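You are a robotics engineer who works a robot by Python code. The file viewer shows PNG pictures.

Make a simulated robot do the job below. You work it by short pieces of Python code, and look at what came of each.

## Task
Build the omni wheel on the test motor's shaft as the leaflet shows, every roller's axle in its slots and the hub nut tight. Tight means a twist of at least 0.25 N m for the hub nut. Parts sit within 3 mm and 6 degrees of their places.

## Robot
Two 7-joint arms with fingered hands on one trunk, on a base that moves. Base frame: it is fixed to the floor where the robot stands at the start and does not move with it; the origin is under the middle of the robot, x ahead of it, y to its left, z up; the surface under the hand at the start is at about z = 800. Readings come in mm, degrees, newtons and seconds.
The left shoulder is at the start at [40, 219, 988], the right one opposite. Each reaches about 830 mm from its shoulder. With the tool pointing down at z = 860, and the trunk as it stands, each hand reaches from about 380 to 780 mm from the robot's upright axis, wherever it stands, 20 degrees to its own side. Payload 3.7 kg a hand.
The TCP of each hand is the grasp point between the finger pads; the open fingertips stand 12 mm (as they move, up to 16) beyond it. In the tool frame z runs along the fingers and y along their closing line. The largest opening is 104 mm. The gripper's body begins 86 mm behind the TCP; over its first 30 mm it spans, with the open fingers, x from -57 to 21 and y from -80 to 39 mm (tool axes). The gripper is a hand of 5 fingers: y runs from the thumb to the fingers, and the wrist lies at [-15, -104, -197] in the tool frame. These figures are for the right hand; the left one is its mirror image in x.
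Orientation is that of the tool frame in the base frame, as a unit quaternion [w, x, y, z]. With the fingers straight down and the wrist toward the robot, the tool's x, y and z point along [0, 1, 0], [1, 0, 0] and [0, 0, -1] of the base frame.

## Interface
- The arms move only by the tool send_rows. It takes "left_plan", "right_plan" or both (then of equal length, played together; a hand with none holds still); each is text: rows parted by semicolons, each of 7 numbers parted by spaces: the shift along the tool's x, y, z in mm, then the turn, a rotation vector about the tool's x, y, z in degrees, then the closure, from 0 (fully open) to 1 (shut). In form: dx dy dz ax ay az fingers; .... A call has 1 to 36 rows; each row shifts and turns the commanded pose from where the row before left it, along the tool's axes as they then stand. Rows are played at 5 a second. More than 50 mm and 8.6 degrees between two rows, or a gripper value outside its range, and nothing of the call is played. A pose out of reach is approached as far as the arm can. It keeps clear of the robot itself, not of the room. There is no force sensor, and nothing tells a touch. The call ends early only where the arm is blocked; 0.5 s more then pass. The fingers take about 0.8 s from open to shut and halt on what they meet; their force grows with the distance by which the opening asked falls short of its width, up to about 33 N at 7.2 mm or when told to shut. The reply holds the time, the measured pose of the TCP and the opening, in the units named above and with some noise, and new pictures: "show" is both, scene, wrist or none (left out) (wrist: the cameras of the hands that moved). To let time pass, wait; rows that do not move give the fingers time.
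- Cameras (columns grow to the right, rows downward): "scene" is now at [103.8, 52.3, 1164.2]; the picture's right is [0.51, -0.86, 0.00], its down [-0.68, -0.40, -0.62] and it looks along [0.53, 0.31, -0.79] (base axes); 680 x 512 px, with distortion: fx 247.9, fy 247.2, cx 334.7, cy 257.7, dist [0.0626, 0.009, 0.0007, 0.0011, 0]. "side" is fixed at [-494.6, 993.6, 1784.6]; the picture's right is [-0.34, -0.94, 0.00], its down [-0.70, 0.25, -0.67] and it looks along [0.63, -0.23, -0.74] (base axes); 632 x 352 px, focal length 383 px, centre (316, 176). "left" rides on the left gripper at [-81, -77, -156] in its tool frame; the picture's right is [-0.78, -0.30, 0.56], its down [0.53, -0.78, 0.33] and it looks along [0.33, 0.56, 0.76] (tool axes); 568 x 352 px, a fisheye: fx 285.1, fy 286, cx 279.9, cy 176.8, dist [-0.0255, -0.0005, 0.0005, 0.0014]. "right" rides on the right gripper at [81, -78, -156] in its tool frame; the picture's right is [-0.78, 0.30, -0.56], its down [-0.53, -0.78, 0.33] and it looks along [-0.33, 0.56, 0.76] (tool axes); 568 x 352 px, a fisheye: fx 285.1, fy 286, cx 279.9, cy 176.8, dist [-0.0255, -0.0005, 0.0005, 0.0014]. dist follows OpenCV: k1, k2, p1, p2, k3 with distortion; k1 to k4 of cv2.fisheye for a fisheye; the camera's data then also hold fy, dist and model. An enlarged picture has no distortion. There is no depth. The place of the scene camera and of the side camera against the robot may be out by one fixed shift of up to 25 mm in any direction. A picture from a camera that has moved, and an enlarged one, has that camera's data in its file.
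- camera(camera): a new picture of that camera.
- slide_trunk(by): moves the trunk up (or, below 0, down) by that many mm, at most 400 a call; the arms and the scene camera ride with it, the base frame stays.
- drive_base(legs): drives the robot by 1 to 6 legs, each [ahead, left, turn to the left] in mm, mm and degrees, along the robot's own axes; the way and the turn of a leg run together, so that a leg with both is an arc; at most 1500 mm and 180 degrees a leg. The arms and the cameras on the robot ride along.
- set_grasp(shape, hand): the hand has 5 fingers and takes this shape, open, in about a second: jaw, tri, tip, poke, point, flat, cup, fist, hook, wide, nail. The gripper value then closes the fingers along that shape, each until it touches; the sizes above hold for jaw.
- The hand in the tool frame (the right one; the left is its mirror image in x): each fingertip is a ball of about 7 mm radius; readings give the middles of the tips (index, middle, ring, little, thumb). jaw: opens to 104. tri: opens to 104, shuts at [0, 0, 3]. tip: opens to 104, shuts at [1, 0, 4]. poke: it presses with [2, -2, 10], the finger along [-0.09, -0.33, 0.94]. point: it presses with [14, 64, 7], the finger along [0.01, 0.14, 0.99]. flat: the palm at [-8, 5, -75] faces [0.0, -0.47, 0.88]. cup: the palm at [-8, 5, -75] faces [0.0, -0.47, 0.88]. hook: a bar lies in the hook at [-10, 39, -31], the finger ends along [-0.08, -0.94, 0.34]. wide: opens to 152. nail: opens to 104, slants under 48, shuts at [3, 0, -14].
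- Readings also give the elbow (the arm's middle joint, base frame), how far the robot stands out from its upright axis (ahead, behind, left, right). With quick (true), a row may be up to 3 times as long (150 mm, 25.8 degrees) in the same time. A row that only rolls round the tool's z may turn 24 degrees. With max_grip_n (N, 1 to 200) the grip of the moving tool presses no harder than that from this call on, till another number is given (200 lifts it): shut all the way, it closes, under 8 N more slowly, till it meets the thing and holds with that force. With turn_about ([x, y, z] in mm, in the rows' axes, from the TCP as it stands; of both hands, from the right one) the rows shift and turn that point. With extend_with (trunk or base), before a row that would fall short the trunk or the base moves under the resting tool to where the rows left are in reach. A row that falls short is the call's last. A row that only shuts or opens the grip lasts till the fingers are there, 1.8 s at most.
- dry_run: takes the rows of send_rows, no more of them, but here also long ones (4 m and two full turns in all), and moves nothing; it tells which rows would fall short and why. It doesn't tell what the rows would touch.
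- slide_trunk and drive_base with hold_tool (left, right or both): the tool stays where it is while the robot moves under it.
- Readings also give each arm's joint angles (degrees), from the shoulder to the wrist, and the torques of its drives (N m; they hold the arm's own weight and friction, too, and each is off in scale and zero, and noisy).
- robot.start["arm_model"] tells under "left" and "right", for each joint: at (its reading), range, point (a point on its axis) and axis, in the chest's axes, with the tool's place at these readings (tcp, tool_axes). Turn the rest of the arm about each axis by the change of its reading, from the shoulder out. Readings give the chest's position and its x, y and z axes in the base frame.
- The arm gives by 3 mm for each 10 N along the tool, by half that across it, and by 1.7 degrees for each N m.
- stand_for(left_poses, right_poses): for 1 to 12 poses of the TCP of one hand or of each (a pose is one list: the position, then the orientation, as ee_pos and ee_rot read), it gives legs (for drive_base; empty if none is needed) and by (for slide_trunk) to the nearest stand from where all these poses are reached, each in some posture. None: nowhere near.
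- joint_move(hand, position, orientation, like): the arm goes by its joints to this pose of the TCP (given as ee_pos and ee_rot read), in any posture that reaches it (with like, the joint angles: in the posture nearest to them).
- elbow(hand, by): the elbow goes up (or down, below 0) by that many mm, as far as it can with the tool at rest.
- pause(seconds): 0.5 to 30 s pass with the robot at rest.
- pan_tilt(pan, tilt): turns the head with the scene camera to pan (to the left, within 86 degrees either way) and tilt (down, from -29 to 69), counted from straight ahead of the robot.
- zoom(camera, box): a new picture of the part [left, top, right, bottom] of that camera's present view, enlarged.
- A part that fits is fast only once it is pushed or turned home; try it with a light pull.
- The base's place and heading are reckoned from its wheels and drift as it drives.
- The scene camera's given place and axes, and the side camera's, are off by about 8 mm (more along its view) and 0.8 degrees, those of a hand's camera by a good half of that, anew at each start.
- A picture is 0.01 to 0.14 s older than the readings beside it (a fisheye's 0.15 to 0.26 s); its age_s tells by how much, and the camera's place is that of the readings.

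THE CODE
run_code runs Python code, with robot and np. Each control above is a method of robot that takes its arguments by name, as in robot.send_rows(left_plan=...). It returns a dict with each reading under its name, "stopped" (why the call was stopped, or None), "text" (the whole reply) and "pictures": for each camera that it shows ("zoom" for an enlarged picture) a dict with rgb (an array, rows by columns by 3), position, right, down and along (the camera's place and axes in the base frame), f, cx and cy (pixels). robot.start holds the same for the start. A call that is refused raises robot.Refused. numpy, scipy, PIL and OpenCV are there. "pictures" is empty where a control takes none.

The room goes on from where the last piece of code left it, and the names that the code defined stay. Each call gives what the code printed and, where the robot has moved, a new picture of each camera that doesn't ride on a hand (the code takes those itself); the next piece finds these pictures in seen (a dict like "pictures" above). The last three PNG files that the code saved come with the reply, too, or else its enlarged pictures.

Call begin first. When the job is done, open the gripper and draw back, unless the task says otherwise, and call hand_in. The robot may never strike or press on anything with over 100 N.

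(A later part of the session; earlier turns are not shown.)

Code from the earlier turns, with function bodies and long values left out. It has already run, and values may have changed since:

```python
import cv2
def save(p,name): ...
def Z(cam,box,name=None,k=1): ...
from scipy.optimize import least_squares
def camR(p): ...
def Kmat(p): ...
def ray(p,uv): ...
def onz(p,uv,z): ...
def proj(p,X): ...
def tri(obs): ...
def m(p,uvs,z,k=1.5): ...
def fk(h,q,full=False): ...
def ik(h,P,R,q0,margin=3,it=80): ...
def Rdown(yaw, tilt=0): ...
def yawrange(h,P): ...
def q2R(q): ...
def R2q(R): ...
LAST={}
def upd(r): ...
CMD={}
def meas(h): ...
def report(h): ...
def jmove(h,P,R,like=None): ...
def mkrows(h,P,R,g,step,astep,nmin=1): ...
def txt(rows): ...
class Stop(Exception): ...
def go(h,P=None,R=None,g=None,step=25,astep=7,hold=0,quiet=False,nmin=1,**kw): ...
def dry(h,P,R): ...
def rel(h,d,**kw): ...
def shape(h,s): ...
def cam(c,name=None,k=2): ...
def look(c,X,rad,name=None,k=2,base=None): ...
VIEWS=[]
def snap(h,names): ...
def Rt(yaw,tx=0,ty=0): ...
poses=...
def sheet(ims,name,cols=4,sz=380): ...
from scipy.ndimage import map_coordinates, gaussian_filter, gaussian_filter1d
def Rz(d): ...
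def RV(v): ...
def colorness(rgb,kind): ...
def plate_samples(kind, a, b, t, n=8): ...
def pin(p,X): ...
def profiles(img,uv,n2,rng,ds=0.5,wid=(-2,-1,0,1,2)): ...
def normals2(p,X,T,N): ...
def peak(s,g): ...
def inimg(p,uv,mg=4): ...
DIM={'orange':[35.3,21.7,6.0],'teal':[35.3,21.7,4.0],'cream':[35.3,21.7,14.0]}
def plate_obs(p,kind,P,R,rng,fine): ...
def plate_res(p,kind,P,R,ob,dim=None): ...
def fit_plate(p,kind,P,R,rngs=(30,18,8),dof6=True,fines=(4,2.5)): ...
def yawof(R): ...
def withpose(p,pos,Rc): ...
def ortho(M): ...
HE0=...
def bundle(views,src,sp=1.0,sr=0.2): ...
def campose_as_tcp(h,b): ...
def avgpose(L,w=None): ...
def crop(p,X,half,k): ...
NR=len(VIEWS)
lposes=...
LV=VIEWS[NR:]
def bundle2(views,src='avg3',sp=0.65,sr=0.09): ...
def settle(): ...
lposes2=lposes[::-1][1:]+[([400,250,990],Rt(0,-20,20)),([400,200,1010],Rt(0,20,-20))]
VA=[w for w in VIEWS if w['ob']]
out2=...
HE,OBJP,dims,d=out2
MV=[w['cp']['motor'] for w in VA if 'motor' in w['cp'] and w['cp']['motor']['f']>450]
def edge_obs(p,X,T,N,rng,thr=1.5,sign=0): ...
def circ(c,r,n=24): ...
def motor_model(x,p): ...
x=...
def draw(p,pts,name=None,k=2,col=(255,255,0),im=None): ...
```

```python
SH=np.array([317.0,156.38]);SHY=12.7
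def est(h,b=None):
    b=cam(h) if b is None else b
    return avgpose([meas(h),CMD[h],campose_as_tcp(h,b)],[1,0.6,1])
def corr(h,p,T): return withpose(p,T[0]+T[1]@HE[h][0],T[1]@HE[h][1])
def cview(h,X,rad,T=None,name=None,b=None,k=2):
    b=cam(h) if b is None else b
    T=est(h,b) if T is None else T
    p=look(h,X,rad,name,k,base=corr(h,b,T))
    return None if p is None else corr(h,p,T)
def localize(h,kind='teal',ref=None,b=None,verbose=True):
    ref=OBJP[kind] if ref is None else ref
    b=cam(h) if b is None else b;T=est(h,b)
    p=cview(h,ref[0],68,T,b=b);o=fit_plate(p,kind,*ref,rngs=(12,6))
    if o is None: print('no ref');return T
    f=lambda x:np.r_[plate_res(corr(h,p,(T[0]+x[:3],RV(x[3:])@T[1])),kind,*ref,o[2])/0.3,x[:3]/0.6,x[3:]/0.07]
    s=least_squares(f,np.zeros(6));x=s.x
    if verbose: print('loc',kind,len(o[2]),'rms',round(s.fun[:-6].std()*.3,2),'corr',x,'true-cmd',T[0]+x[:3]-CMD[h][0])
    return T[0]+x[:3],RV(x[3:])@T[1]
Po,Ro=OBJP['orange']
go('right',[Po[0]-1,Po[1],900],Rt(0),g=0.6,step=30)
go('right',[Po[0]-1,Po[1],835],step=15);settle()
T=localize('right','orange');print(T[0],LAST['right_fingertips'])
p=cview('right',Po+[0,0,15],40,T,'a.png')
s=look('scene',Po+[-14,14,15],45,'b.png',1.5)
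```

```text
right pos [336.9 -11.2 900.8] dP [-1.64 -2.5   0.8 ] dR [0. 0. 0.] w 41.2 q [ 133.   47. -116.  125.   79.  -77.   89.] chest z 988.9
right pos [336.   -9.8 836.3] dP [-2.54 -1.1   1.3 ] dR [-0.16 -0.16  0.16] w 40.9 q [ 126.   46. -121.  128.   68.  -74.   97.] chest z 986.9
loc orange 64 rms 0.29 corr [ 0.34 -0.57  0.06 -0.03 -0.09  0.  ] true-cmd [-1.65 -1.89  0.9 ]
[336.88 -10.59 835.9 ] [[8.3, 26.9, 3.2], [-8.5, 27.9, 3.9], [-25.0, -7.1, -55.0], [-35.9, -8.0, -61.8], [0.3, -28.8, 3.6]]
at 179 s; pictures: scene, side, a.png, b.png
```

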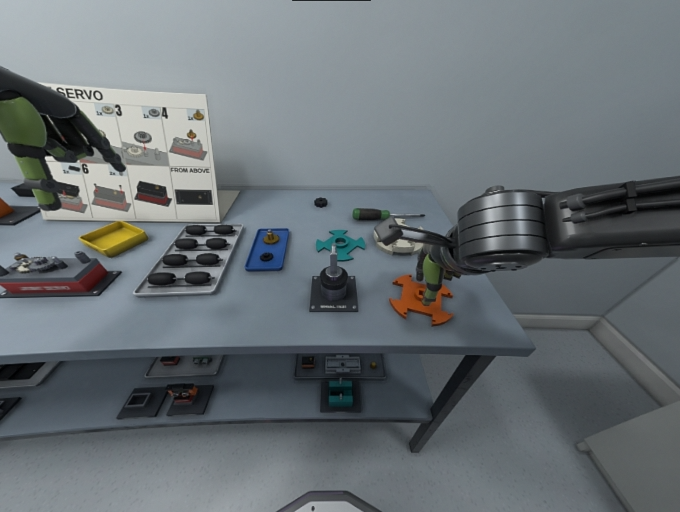

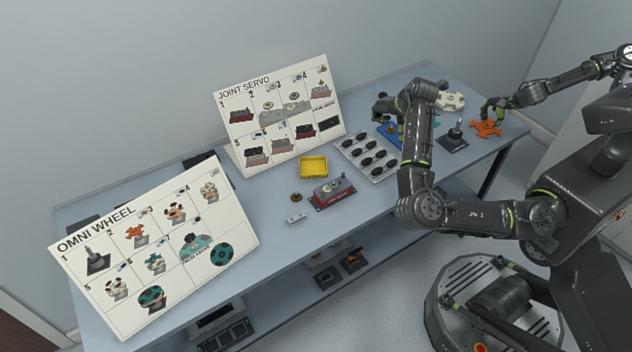

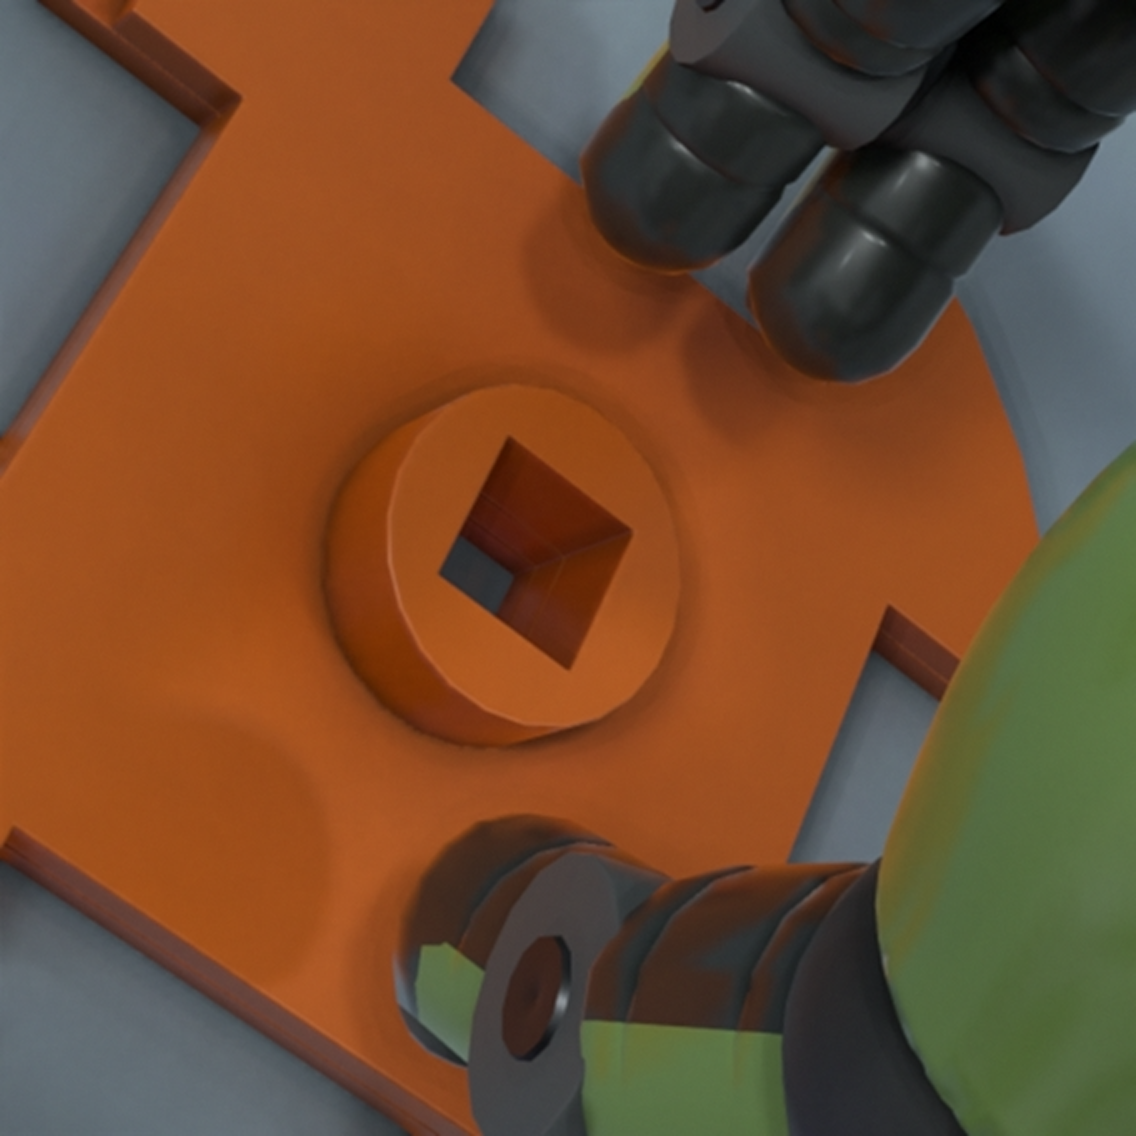

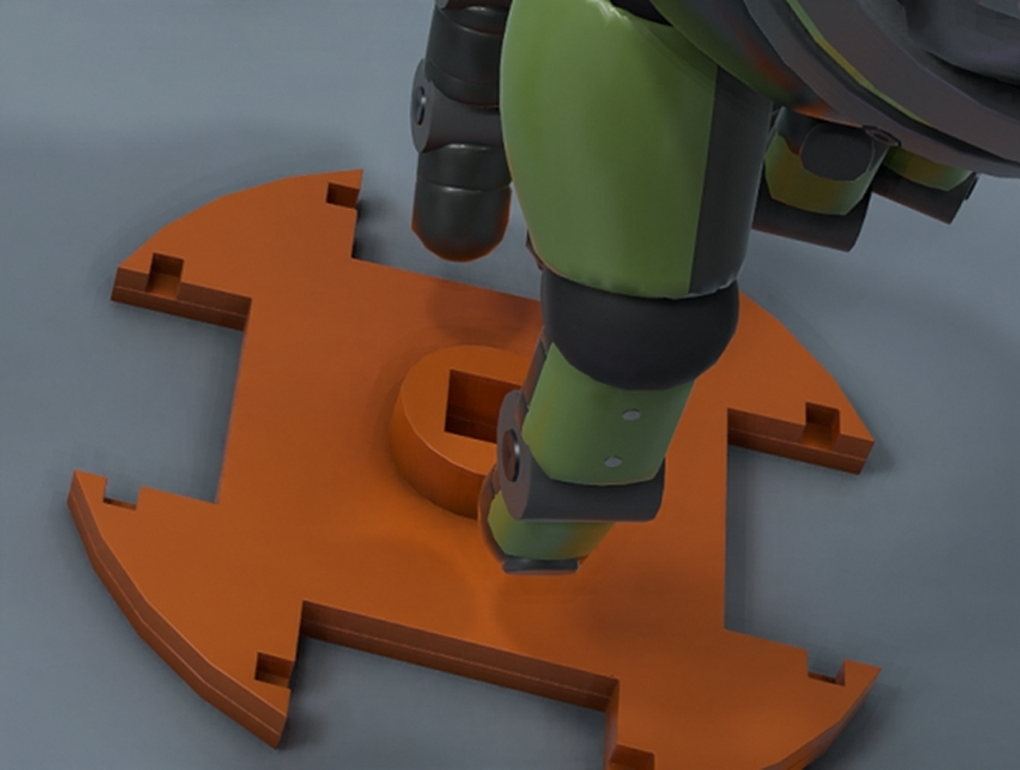

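```python
def servo(h,Pt,loc,tol=0.3,n=4,step=8,T=None,Rt_=None):
    for i in range(n):
        if T is None: settle();T=loc()
        e=np.array(Pt)-T[0]
        if np.linalg.norm(e)<tol: break
        Rn=None if Rt_ is None else Rt_@T[1].T@CMD[h][1]
        go(h,CMD[h][0]+e,Rn,step=step,quiet=True);T=None
    if T is None: settle();T=loc()
    print('servo err',T[0]-Pt);return T
locO=lambda:localize('right','orange')
T=servo('right',[Po[0]-1,Po[1],823],locO,T=T,n=3)
T=servo('right',[Po[0]-1,Po[1],819.0],locO,T=T,n=2)
p=cview('right',Po+[0,0,10],40,T,'a.png');print(LAST['right_fingertips'])
s=look('scene',Po+[-14,14,15],45,'b.png',1.5)
```

```text
loc orange 51 rms 0.2 corr [-0.52 -0.09  0.01  0.03 -0.02 -0.  ] true-cmd [-0.96 -0.89 -0.09]
loc orange 53 rms 0.37 corr [-0.73 -0.62 -0.24 -0.15 -0.07 -0.11] true-cmd [-1.2  -1.58  0.5 ]
loc orange 51 rms 0.22 corr [-0.03 -0.71 -0.29  0.03 -0.04 -0.  ] true-cmd [-0.7  -1.61 -0.17]
servo err [ 0.5  -0.03 -0.67]
loc orange 50 rms 0.17 corr [-0.34 -0.26 -0.3   0.01 -0.02 -0.  ] true-cmd [-0.51 -1.23  1.16]
loc orange 52 rms 0.22 corr [-0.12 -0.12  0.35  0.   -0.01 -0.02] true-cmd [-1.33 -1.3   1.99]
servo err [-0.82 -0.06  0.83]
[[8.3, 26.9, 3.2], [-8.5, 27.9, 3.9], [-25.0, -7.1, -55.0], [-35.9, -8.0, -61.8], [-0.1, -28.6, 3.6]]
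at 185 s; pictures: scene, side, a.png, b.png
```

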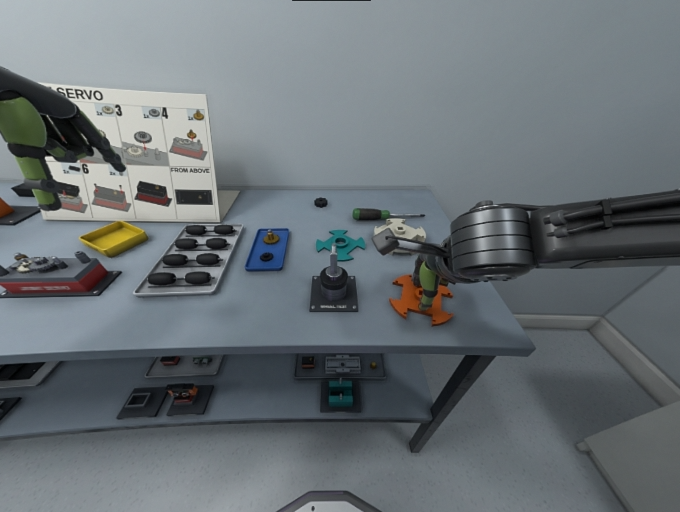

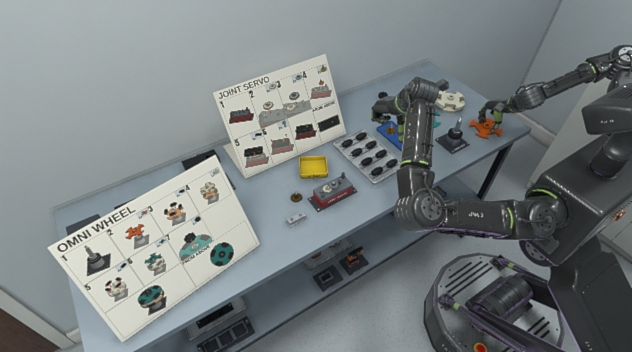

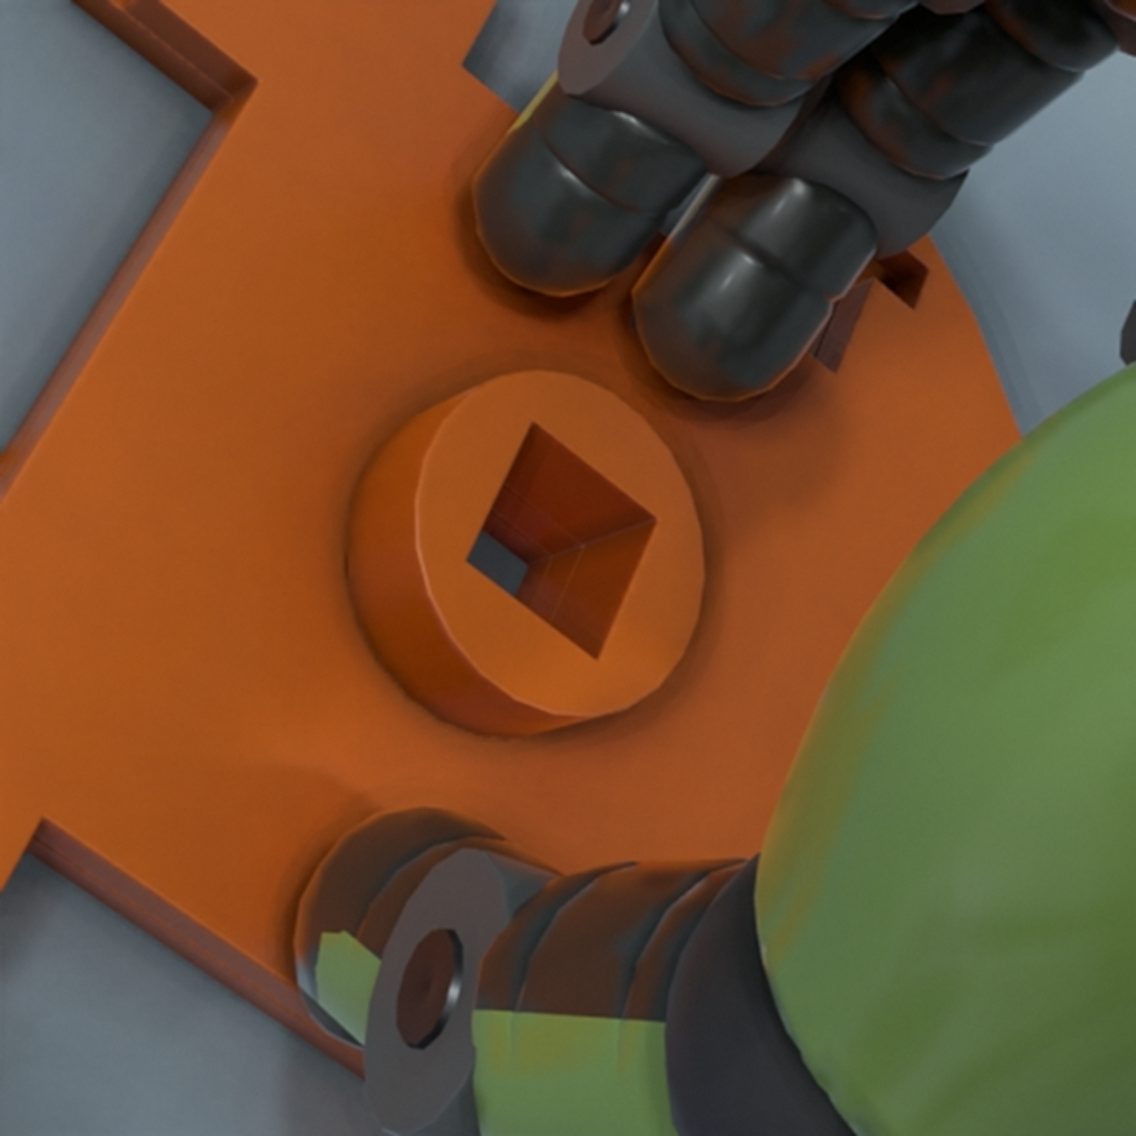

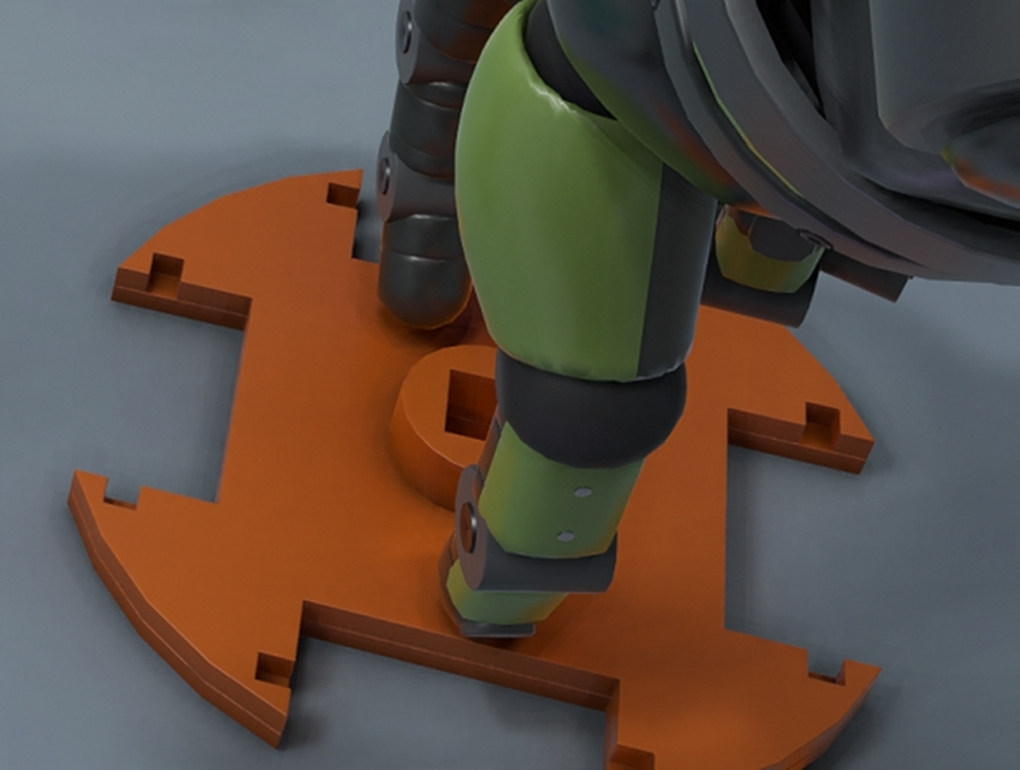

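```python
rel('right',[0.6,0,0.5],quiet=True)
go('right',g=0.7,hold=1,max_grip_n=15);print(LAST['right_fingertips'])
go('right',g=1.0,hold=2);print(LAST['right_fingertips'])
rel('right',[0,0,20],step=5);settle();print(LAST['right_fingertips'])
def inhand(h,kind,guess,T=None,name=None,rngs=(20,10,6)):
    # guess: (P,R) of the part in the tool frame
    b=cam(h);T=est(h,b) if T is None else T
    P=T[0]+T[1]@guess[0];R=T[1]@guess[1]
    p=cview(h,P,66,T,b=b);o=fit_plate(p,kind,P,R,rngs=rngs)
    if name: draw(p,plate_samples(kind,*DIM[kind])[0]@o[1].T+o[0],name)
    print('in hand',T[1].T@(o[0]-T[0]),'world',o[0],'yaw',round(yawof(o[1]),2),'tilt',np.degrees(o[1][:2,2]),'n',len(o[2]),round(o[3],2))
    return T[1].T@(o[0]-T[0]),T[1].T@o[1]
G=(np.array([0,1,12.3]),Rt(0).T@Ro)
G=inhand('right','orange',G,name='a.png')
s=look('scene',Po+[-14,14,35],45,'b.png',1.5)
```

```text
right pos [339.2  -8.4 818.5] dP [-0.44 -0.94  0.16] dR [-0.08  0.08  0.16] w 28.6 q [ 123.   46. -122.  128.   65.  -73.   99.] chest z 987.0
[[8.1, 19.9, 3.3], [-8.3, 19.2, 2.6], [-24.9, -6.3, -62.0], [-36.3, -7.3, -66.4], [0.6, -19.3, 1.8]]
right pos [338.9  -8.  818.5] dP [-0.74 -0.54  0.16] dR [-0.24 -0.08  0.16] w 22.9 q [ 123.   46. -122.  128.   65.  -73.   99.] chest z 987.0
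[[9.5, 17.1, 2.8], [-9.2, 17.4, 3.0], [-25.3, -4.8, -63.8], [-36.6, -5.0, -70.0], [0.0, -16.4, 2.2]]
right pos [338.3  -7.6 838.2] dP [-1.34 -0.14 -0.14] dR [-0.16  0.    0.08] w 22.3 q [ 125.   46. -120.  128.   69.  -74.   96.] chest z 987.0
[[8.9, 15.5, 3.0], [-9.2, 17.4, 3.0], [-24.3, -5.5, -64.6], [-37.0, -5.4, -69.5], [0.0, -16.4, 2.2]]
in hand [-0.56  1.71 11.99] world [340.84  -8.52 826.26] yaw -7.16 tilt [ 0.29 -0.67] n 50 0.18
at 190 s; pictures: scene, side, a.png, b.png
```

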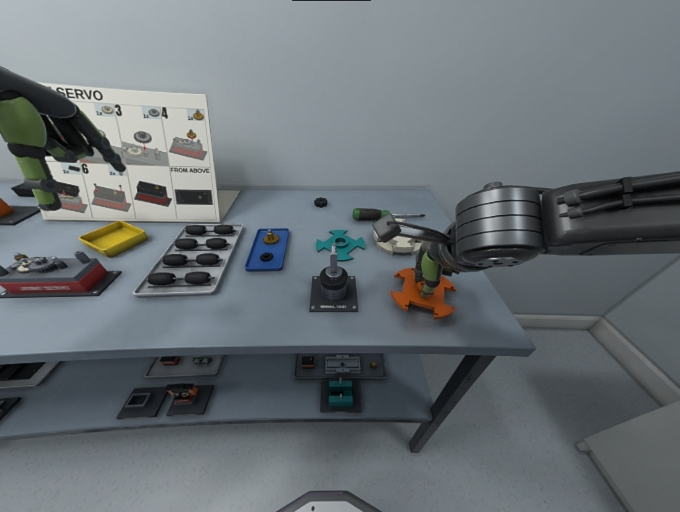

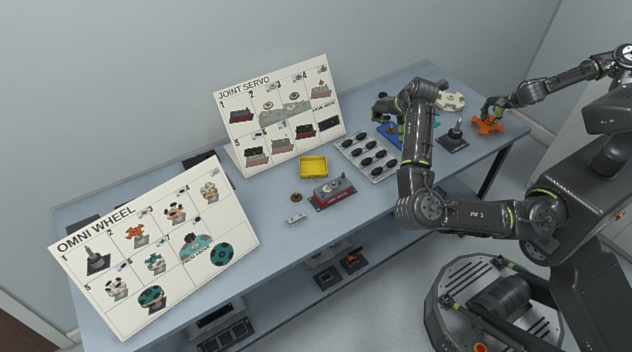

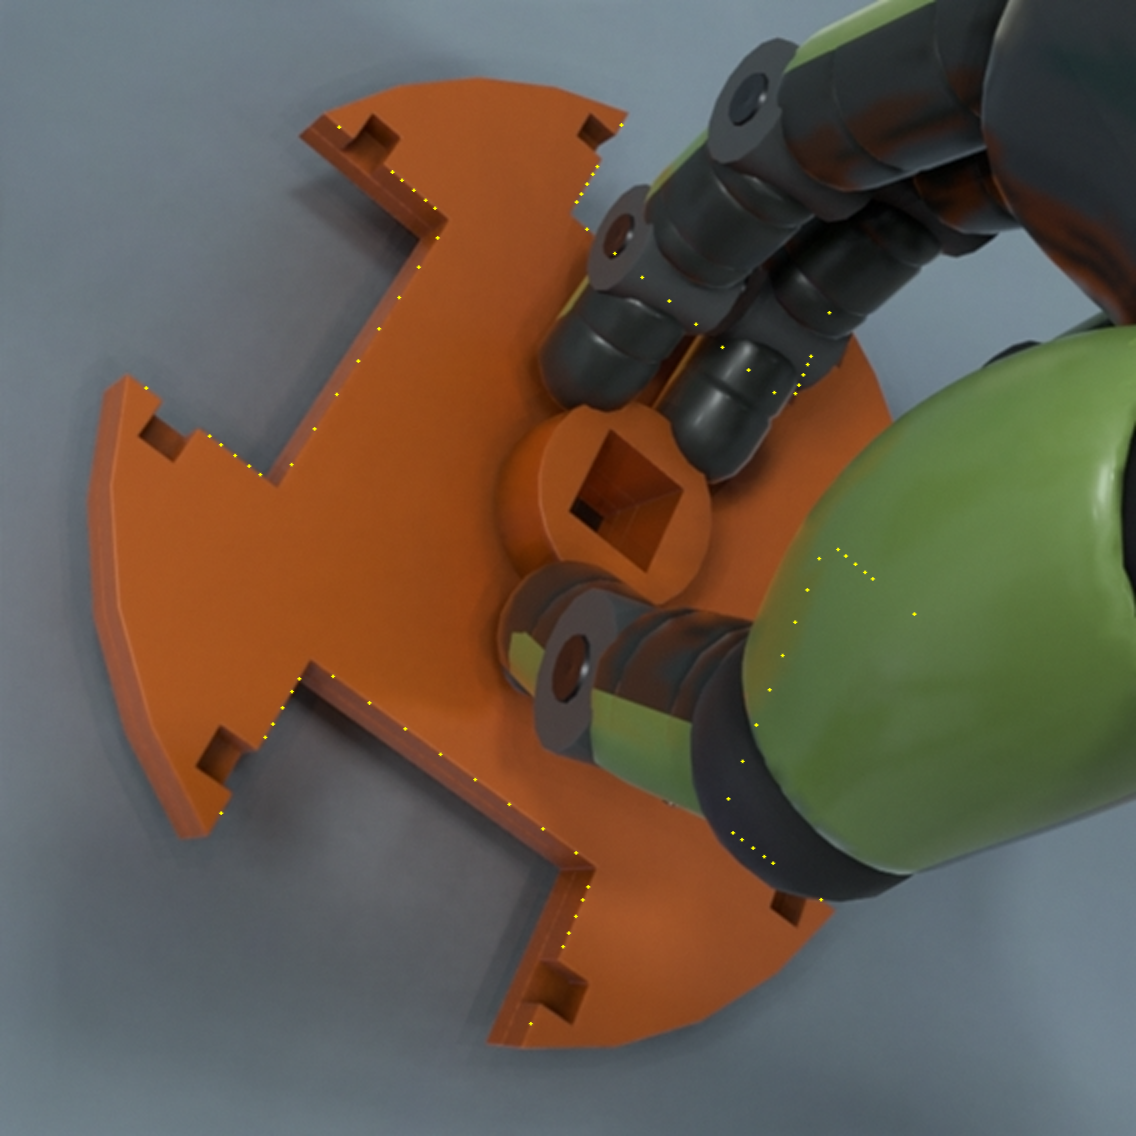

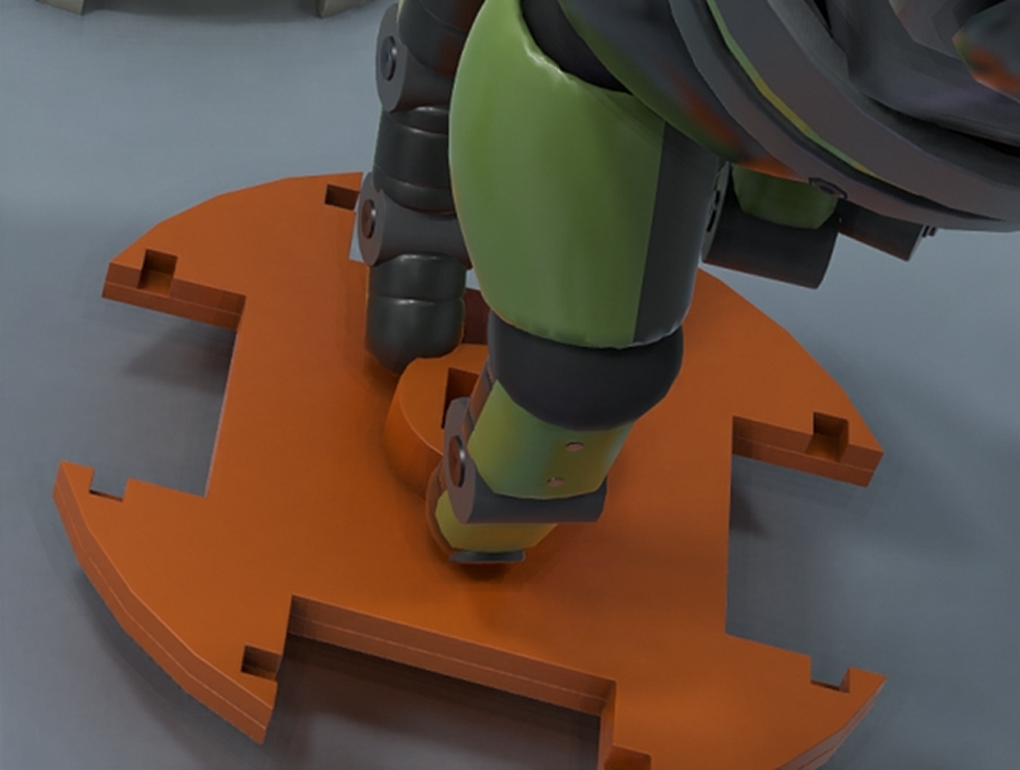

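```python
def hand_for(G,Pobj,Robj):
    R=Robj@G[1].T;return np.array(Pobj)-R@G[0],R
rel('right',[0,0,125],step=15,quiet=True)
P,R=hand_for(G,[*SH,945],Rz(SHY))
print(dry('right',P,R)[:60])
go('right',P,R,step=15,astep=3);settle()
T=localize('right','teal');G=inhand('right','orange',G,T,name='a.png')
cam('right','b.png')
s=look('scene',np.array([*SH,925])+[-14,14,0],70,'c.png',1.5)
```

```text
every row is in reach
right fingertips at the last pose, as 
right pos [315.5 153.4 956.7] dP [ 0.42 -3.08 -0.27] dR [0.04 0.22 0.01] w 0.0 q [ 131.   23. -105.  107.   90.  -72.   78.] chest z 986.8
loc teal 57 rms 0.14 corr [-0.6  -0.1  -0.95  0.04  0.03 -0.07] true-cmd [-0.45 -2.21 -1.26]
Traceback (most recent call last):
  File "code28", line 8, in <module>
    T=localize('right','teal');G=inhand('right','orange',G,T,name='a.png')
                                 ~~~~~~^^^^^^^^^^^^^^^^^^^^^^^^^^^^^^^^^^^
  File "code27", line 11, in inhand
    if name: draw(p,plate_samples(kind,*DIM[kind])[0]@o[1].T+o[0],name)
                                                      ~^^^
TypeError: 'NoneType' object is not subscriptable
at 197 s; pictures: scene, side, 443_zoom.png, 445_zoom.png
```

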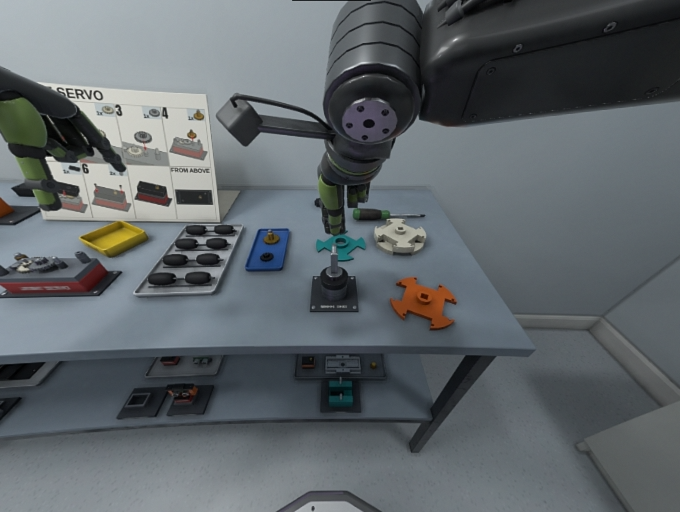

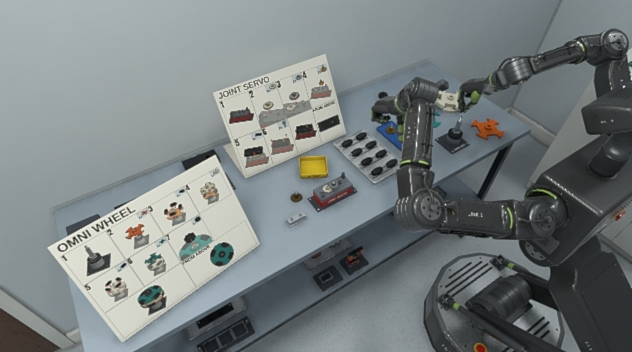

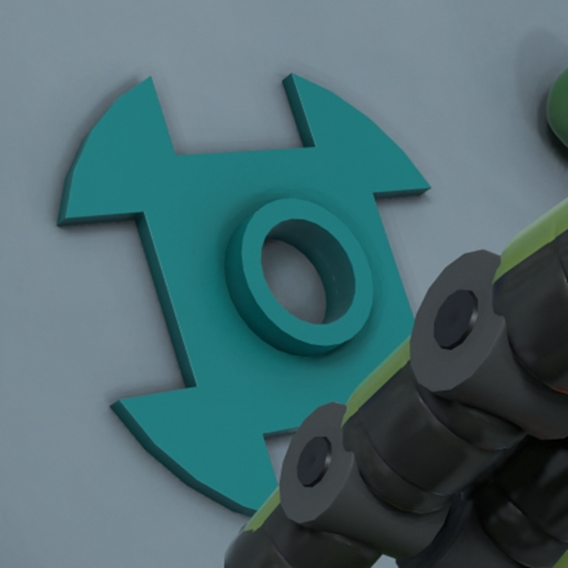

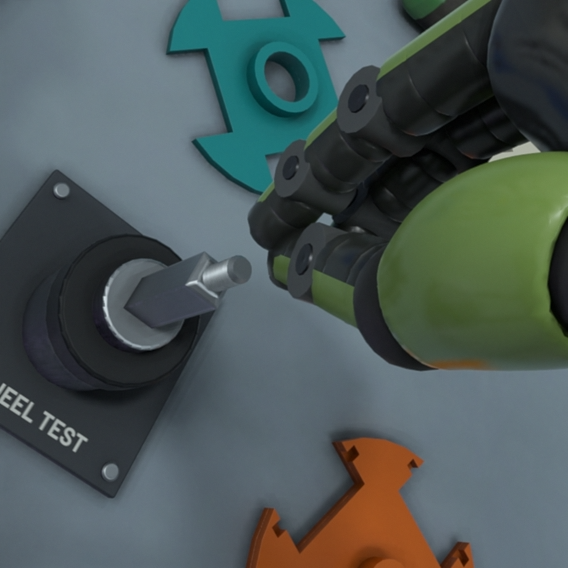

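```python
go('right',[300,130,1060],Rt(100,0,0),g=0.72,step=30);settle()
b=cam('scene')
X=CMD['right'][0]+[-14,14,0]
ims=[]
for sh in ['tri','tip','nail']:
    shape('right',sh);go('right',g=0.74,hold=2,quiet=True);settle();print(LAST['right_fingertips'])
    ims.append(look('scene',X+[0,0,12],45)['rgb'])
for im,n in zip(ims,'abc'): save(cv2.resize(im,None,fx=1.5,fy=1.5,interpolation=cv2.INTER_CUBIC),n+'.png')
```

```text
right pos [ 299.7  129.7 1060.8] dP [-0.3 -0.3  0.8] dR [-0.24  0.09  0.44] w 27.4 q [117.  29. -79.  80. 128. -84. -26.] chest z 987.2
[[8.9, 20.5, 4.2], [-8.9, 20.1, 3.9], [-25.5, -6.3, -54.8], [-36.7, -7.8, -62.4], [0.2, -21.8, 3.8]]
[[-0.5, 19.5, 3.6], [-7.6, -4.4, -47.2], [-25.5, -6.3, -54.8], [-35.8, -7.9, -62.0], [-0.4, -21.1, 3.3]]
[[2.1, 21.1, -13.7], [-9.0, -4.0, -47.3], [-25.5, -6.3, -54.8], [-35.6, -8.2, -61.5], [2.6, -21.0, -15.6]]
at 211 s; pictures: scene, side, a.png, b.png, c.png
```

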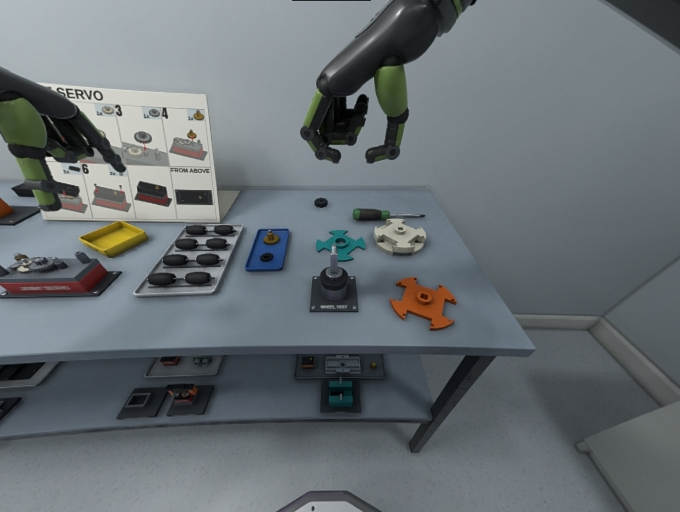

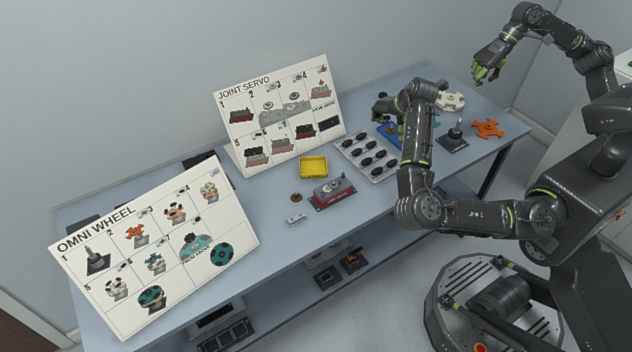

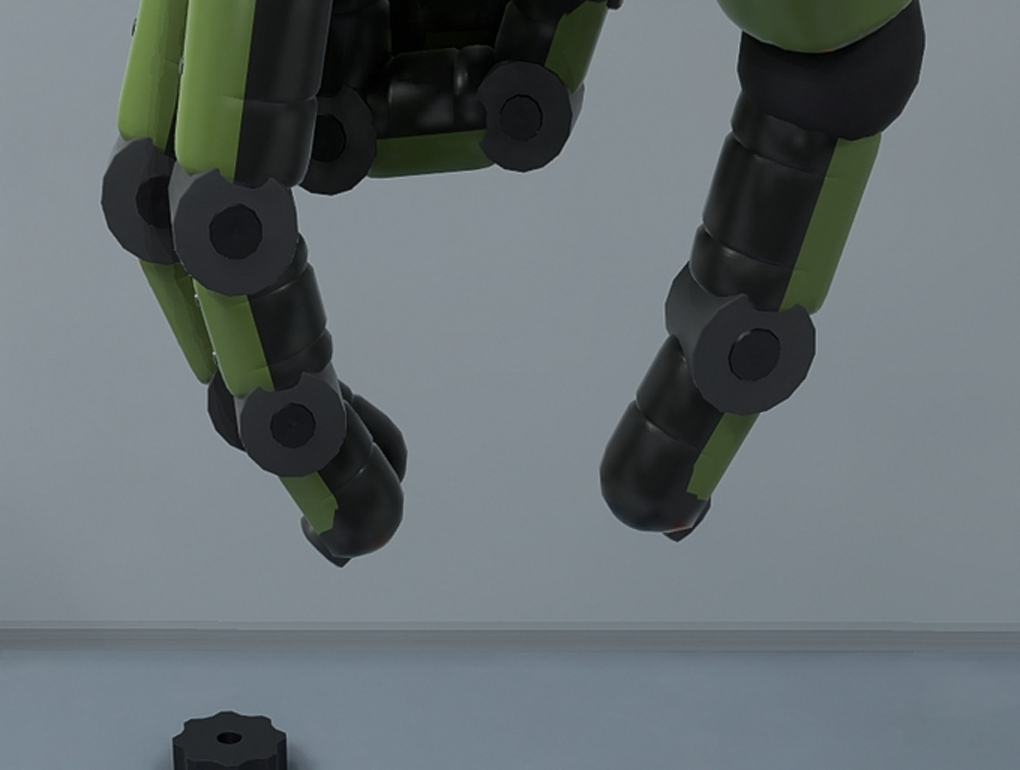

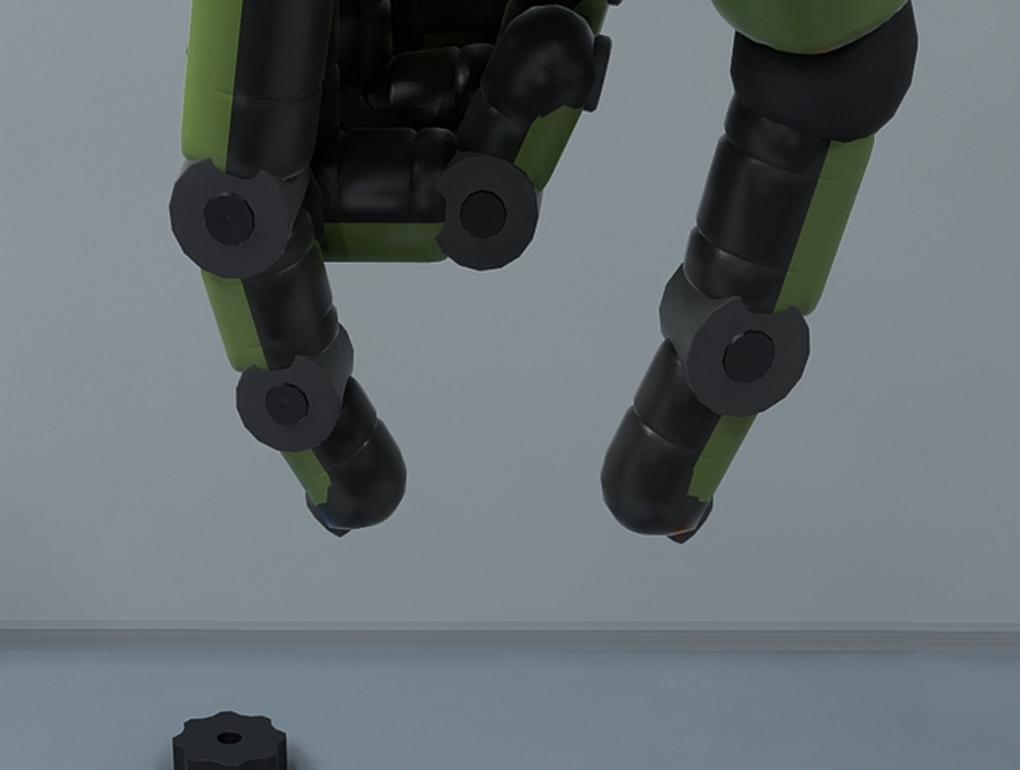

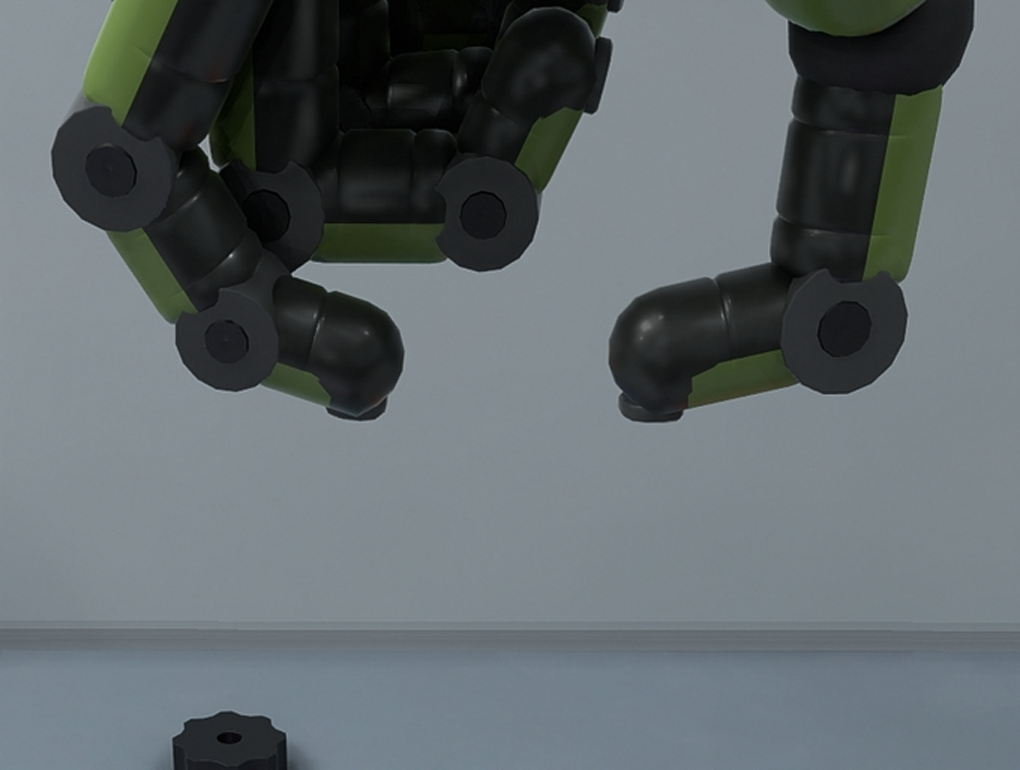

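```python
shape('right','tri')
go('right',[345,-10,990],Rt(10),g=0.6,step=30,quiet=True)
go('right',[345,-10,900],step=25);settle()
T=localize('right','teal')
def find_plate(h,kind,P0,R0,T=None,name=None,rngs=(60,35,18,8)):
    b=cam(h);T=est(h,b) if T is None else T
    p=cview(h,P0,75,T,b=b);o=fit_plate(p,kind,P0,R0,rngs=rngs,dof6=False)
    if name: draw(p,plate_samples(kind,*DIM[kind])[0]@o[1].T+o[0],name)
    print(kind,o[0],round(yawof(o[1]),2),len(o[2]),round(o[3],2));return o[0],o[1]
Pn,Rn=find_plate('right','orange',Po+[-6,-3,0],Ro,T,'a.png')
```

```text
right pos [342.4 -11.1 901.5] dP [-2.6 -1.1  1.5] dR [-0.18  0.15  0.14] w 41.7 q [ 126.   52. -109.  124.   78.  -76.   75.] chest z 988.3
loc teal 80 rms 0.12 corr [ 0.56 -0.42  0.12 -0.05  0.01 -0.1 ] true-cmd [-1.04 -1.32  1.41]
orange [332.79 -11.45 807.61] -12.89 66 0.2
at 218 s; pictures: scene, side, a.png
```

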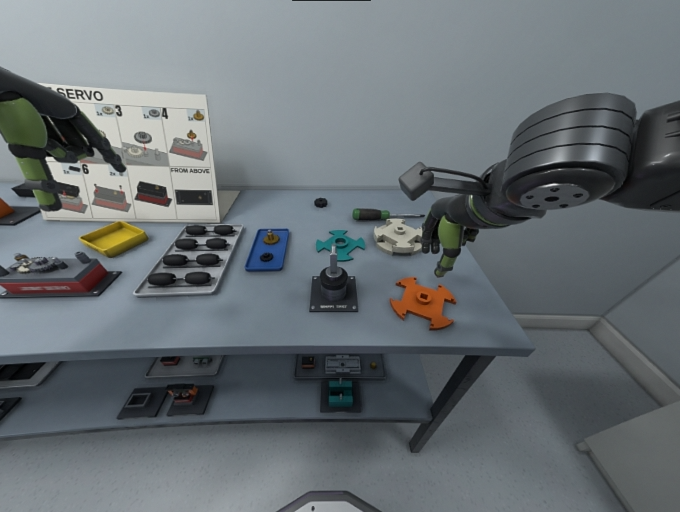

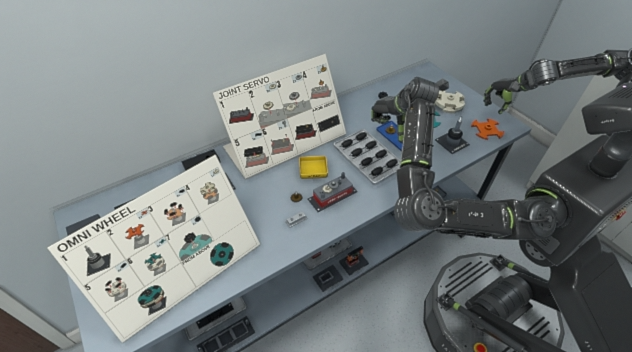

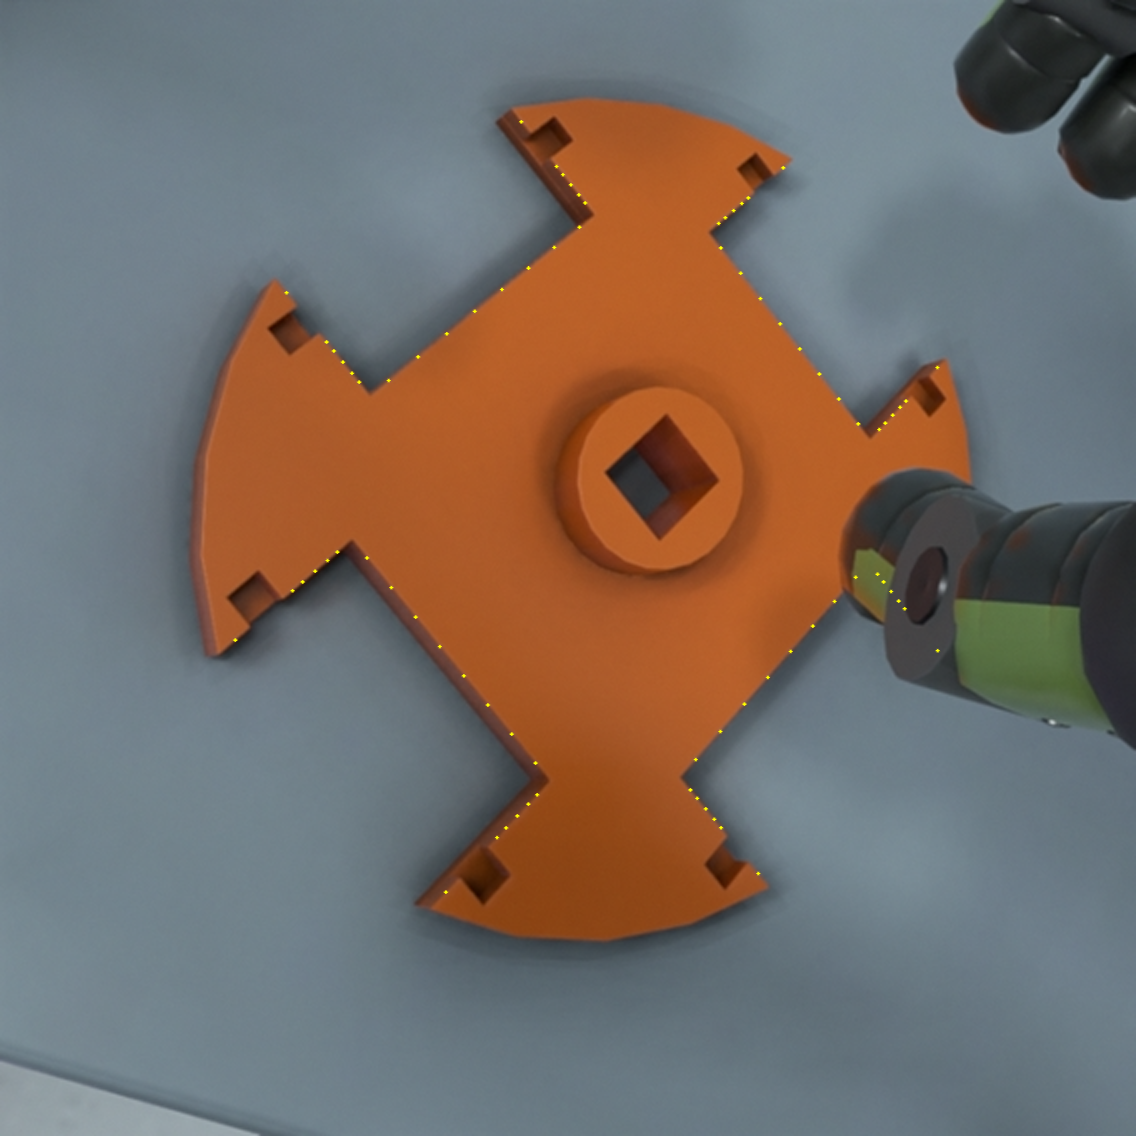

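```python
OBJP['orange']=(Pn,Rn);Po,Ro=Pn,Rn
go('right',[Po[0]-0.3,Po[1]+1.3,835],Rt(0),g=0.63,step=15,quiet=True)
T=servo('right',[Po[0]-1.3,Po[1],822],locO,n=2)
rel('right',[0,0,-3],quiet=True);settle();T=locO();print(T[0])
go('right',g=1.0,hold=3,max_grip_n=3);print(LAST['right_fingertips'])
rel('right',[0,0,-3],step=1.5,quiet=True);settle();print(LAST['right_fingertips'],LAST['right_width'])
G=inhand('right','orange',(np.array([0,1.3,11.5]),Rt(0).T@Ro))
go('right',g=1.0,hold=3,max_grip_n=6);print(LAST['right_fingertips'])
G=inhand('right','orange',G)
rel('right',[0,0,12],step=3,quiet=True);settle();print(LAST['right_fingertips'],LAST['right_width'])
for i in range(4):
    G=inhand('right','orange',G,name='a.png');upd(robot.pause(seconds=2));print(LAST['right_width'])
```

```text
loc orange 66 rms 0.23 corr [ 0.28 -0.53 -0.   -0.02 -0.08  0.05] true-cmd [-0.51 -0.9   0.74]
loc orange 57 rms 0.26 corr [-0.35 -0.27 -0.46 -0.02 -0.06  0.06] true-cmd [-0.34 -1.03  0.46]
loc orange 54 rms 0.28 corr [-0.35 -0.19 -0.32 -0.06 -0.09  0.06] true-cmd [-0.45 -0.74  0.45]
servo err [-0.1   0.29 -0.  ]
loc orange 51 rms 0.13 corr [ 0.53 -0.46  0.47  0.02 -0.04  0.01] true-cmd [-0.64 -0.29  1.79]
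[331.2  -10.71 820.33]
right pos [331.   -9.4 820.6] dP [-0.84  1.02  2.06] dR [-0.08 -0.24  0.49] w 17.8 q [ 118.   49. -115.  130.   64.  -78.   97.] chest z 987.8
[[9.2, 15.9, 4.9], [-9.2, 18.5, 3.9], [-24.7, -7.4, -56.9], [-37.0, -7.9, -62.7], [0.4, -18.0, 3.2]]
[[9.5, 15.6, 5.0], [-9.2, 18.5, 3.9], [-24.4, -5.9, -61.1], [-35.9, -6.7, -67.2], [0.4, -18.0, 3.2]] 16.6
in hand [-0.76  0.56 12.92] world [331.62 -11.   806.46] yaw -13.14 tilt [0.09 0.01] n 61 0.11
right pos [331.1  -9.5 820.1] dP [-0.74  0.92  4.56] dR [ 0.08 -0.24  0.32] w 18.3 q [ 117.   49. -115.  130.   63.  -78.   97.] chest z 986.9
[[9.3, 15.3, 3.6], [-7.4, 17.6, 4.0], [-25.7, -4.7, -64.5], [-36.5, -4.6, -69.9], [0.4, -18.0, 3.2]]
in hand [-0.76  0.76 12.55] world [331.75 -10.99 806.48] yaw -13.13 tilt [ 0.04 -0.  ] n 61 0.11
[[10.1, 14.9, 3.5], [-9.1, 16.9, 4.7], [-24.9, -3.9, -64.8], [-36.3, -4.5, -70.4], [-0.2, -18.5, 2.3]] 16.9
in hand [-0.98  0.58 13.13] world [331.97 -13.03 814.49] yaw -12.97 tilt [ 0.61 -0.43] n 61 0.15
16.9
in hand [-1.08  0.43 13.08] world [331.76 -13.13 814.46] yaw -12.72 tilt [-0.35  0.45] n 61 0.16
16.9
in hand [-1.08  0.42 13.07] world [331.75 -13.13 814.47] yaw -12.72 tilt [-0.34  0.47] n 61 0.16
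17.4
in hand [-1.6   0.33 13.03] world [331.66 -13.65 814.52] yaw -12.45 tilt [-0.41  0.63] n 61 0.19
17.4
at 236 s; pictures: scene, side, a.png
```

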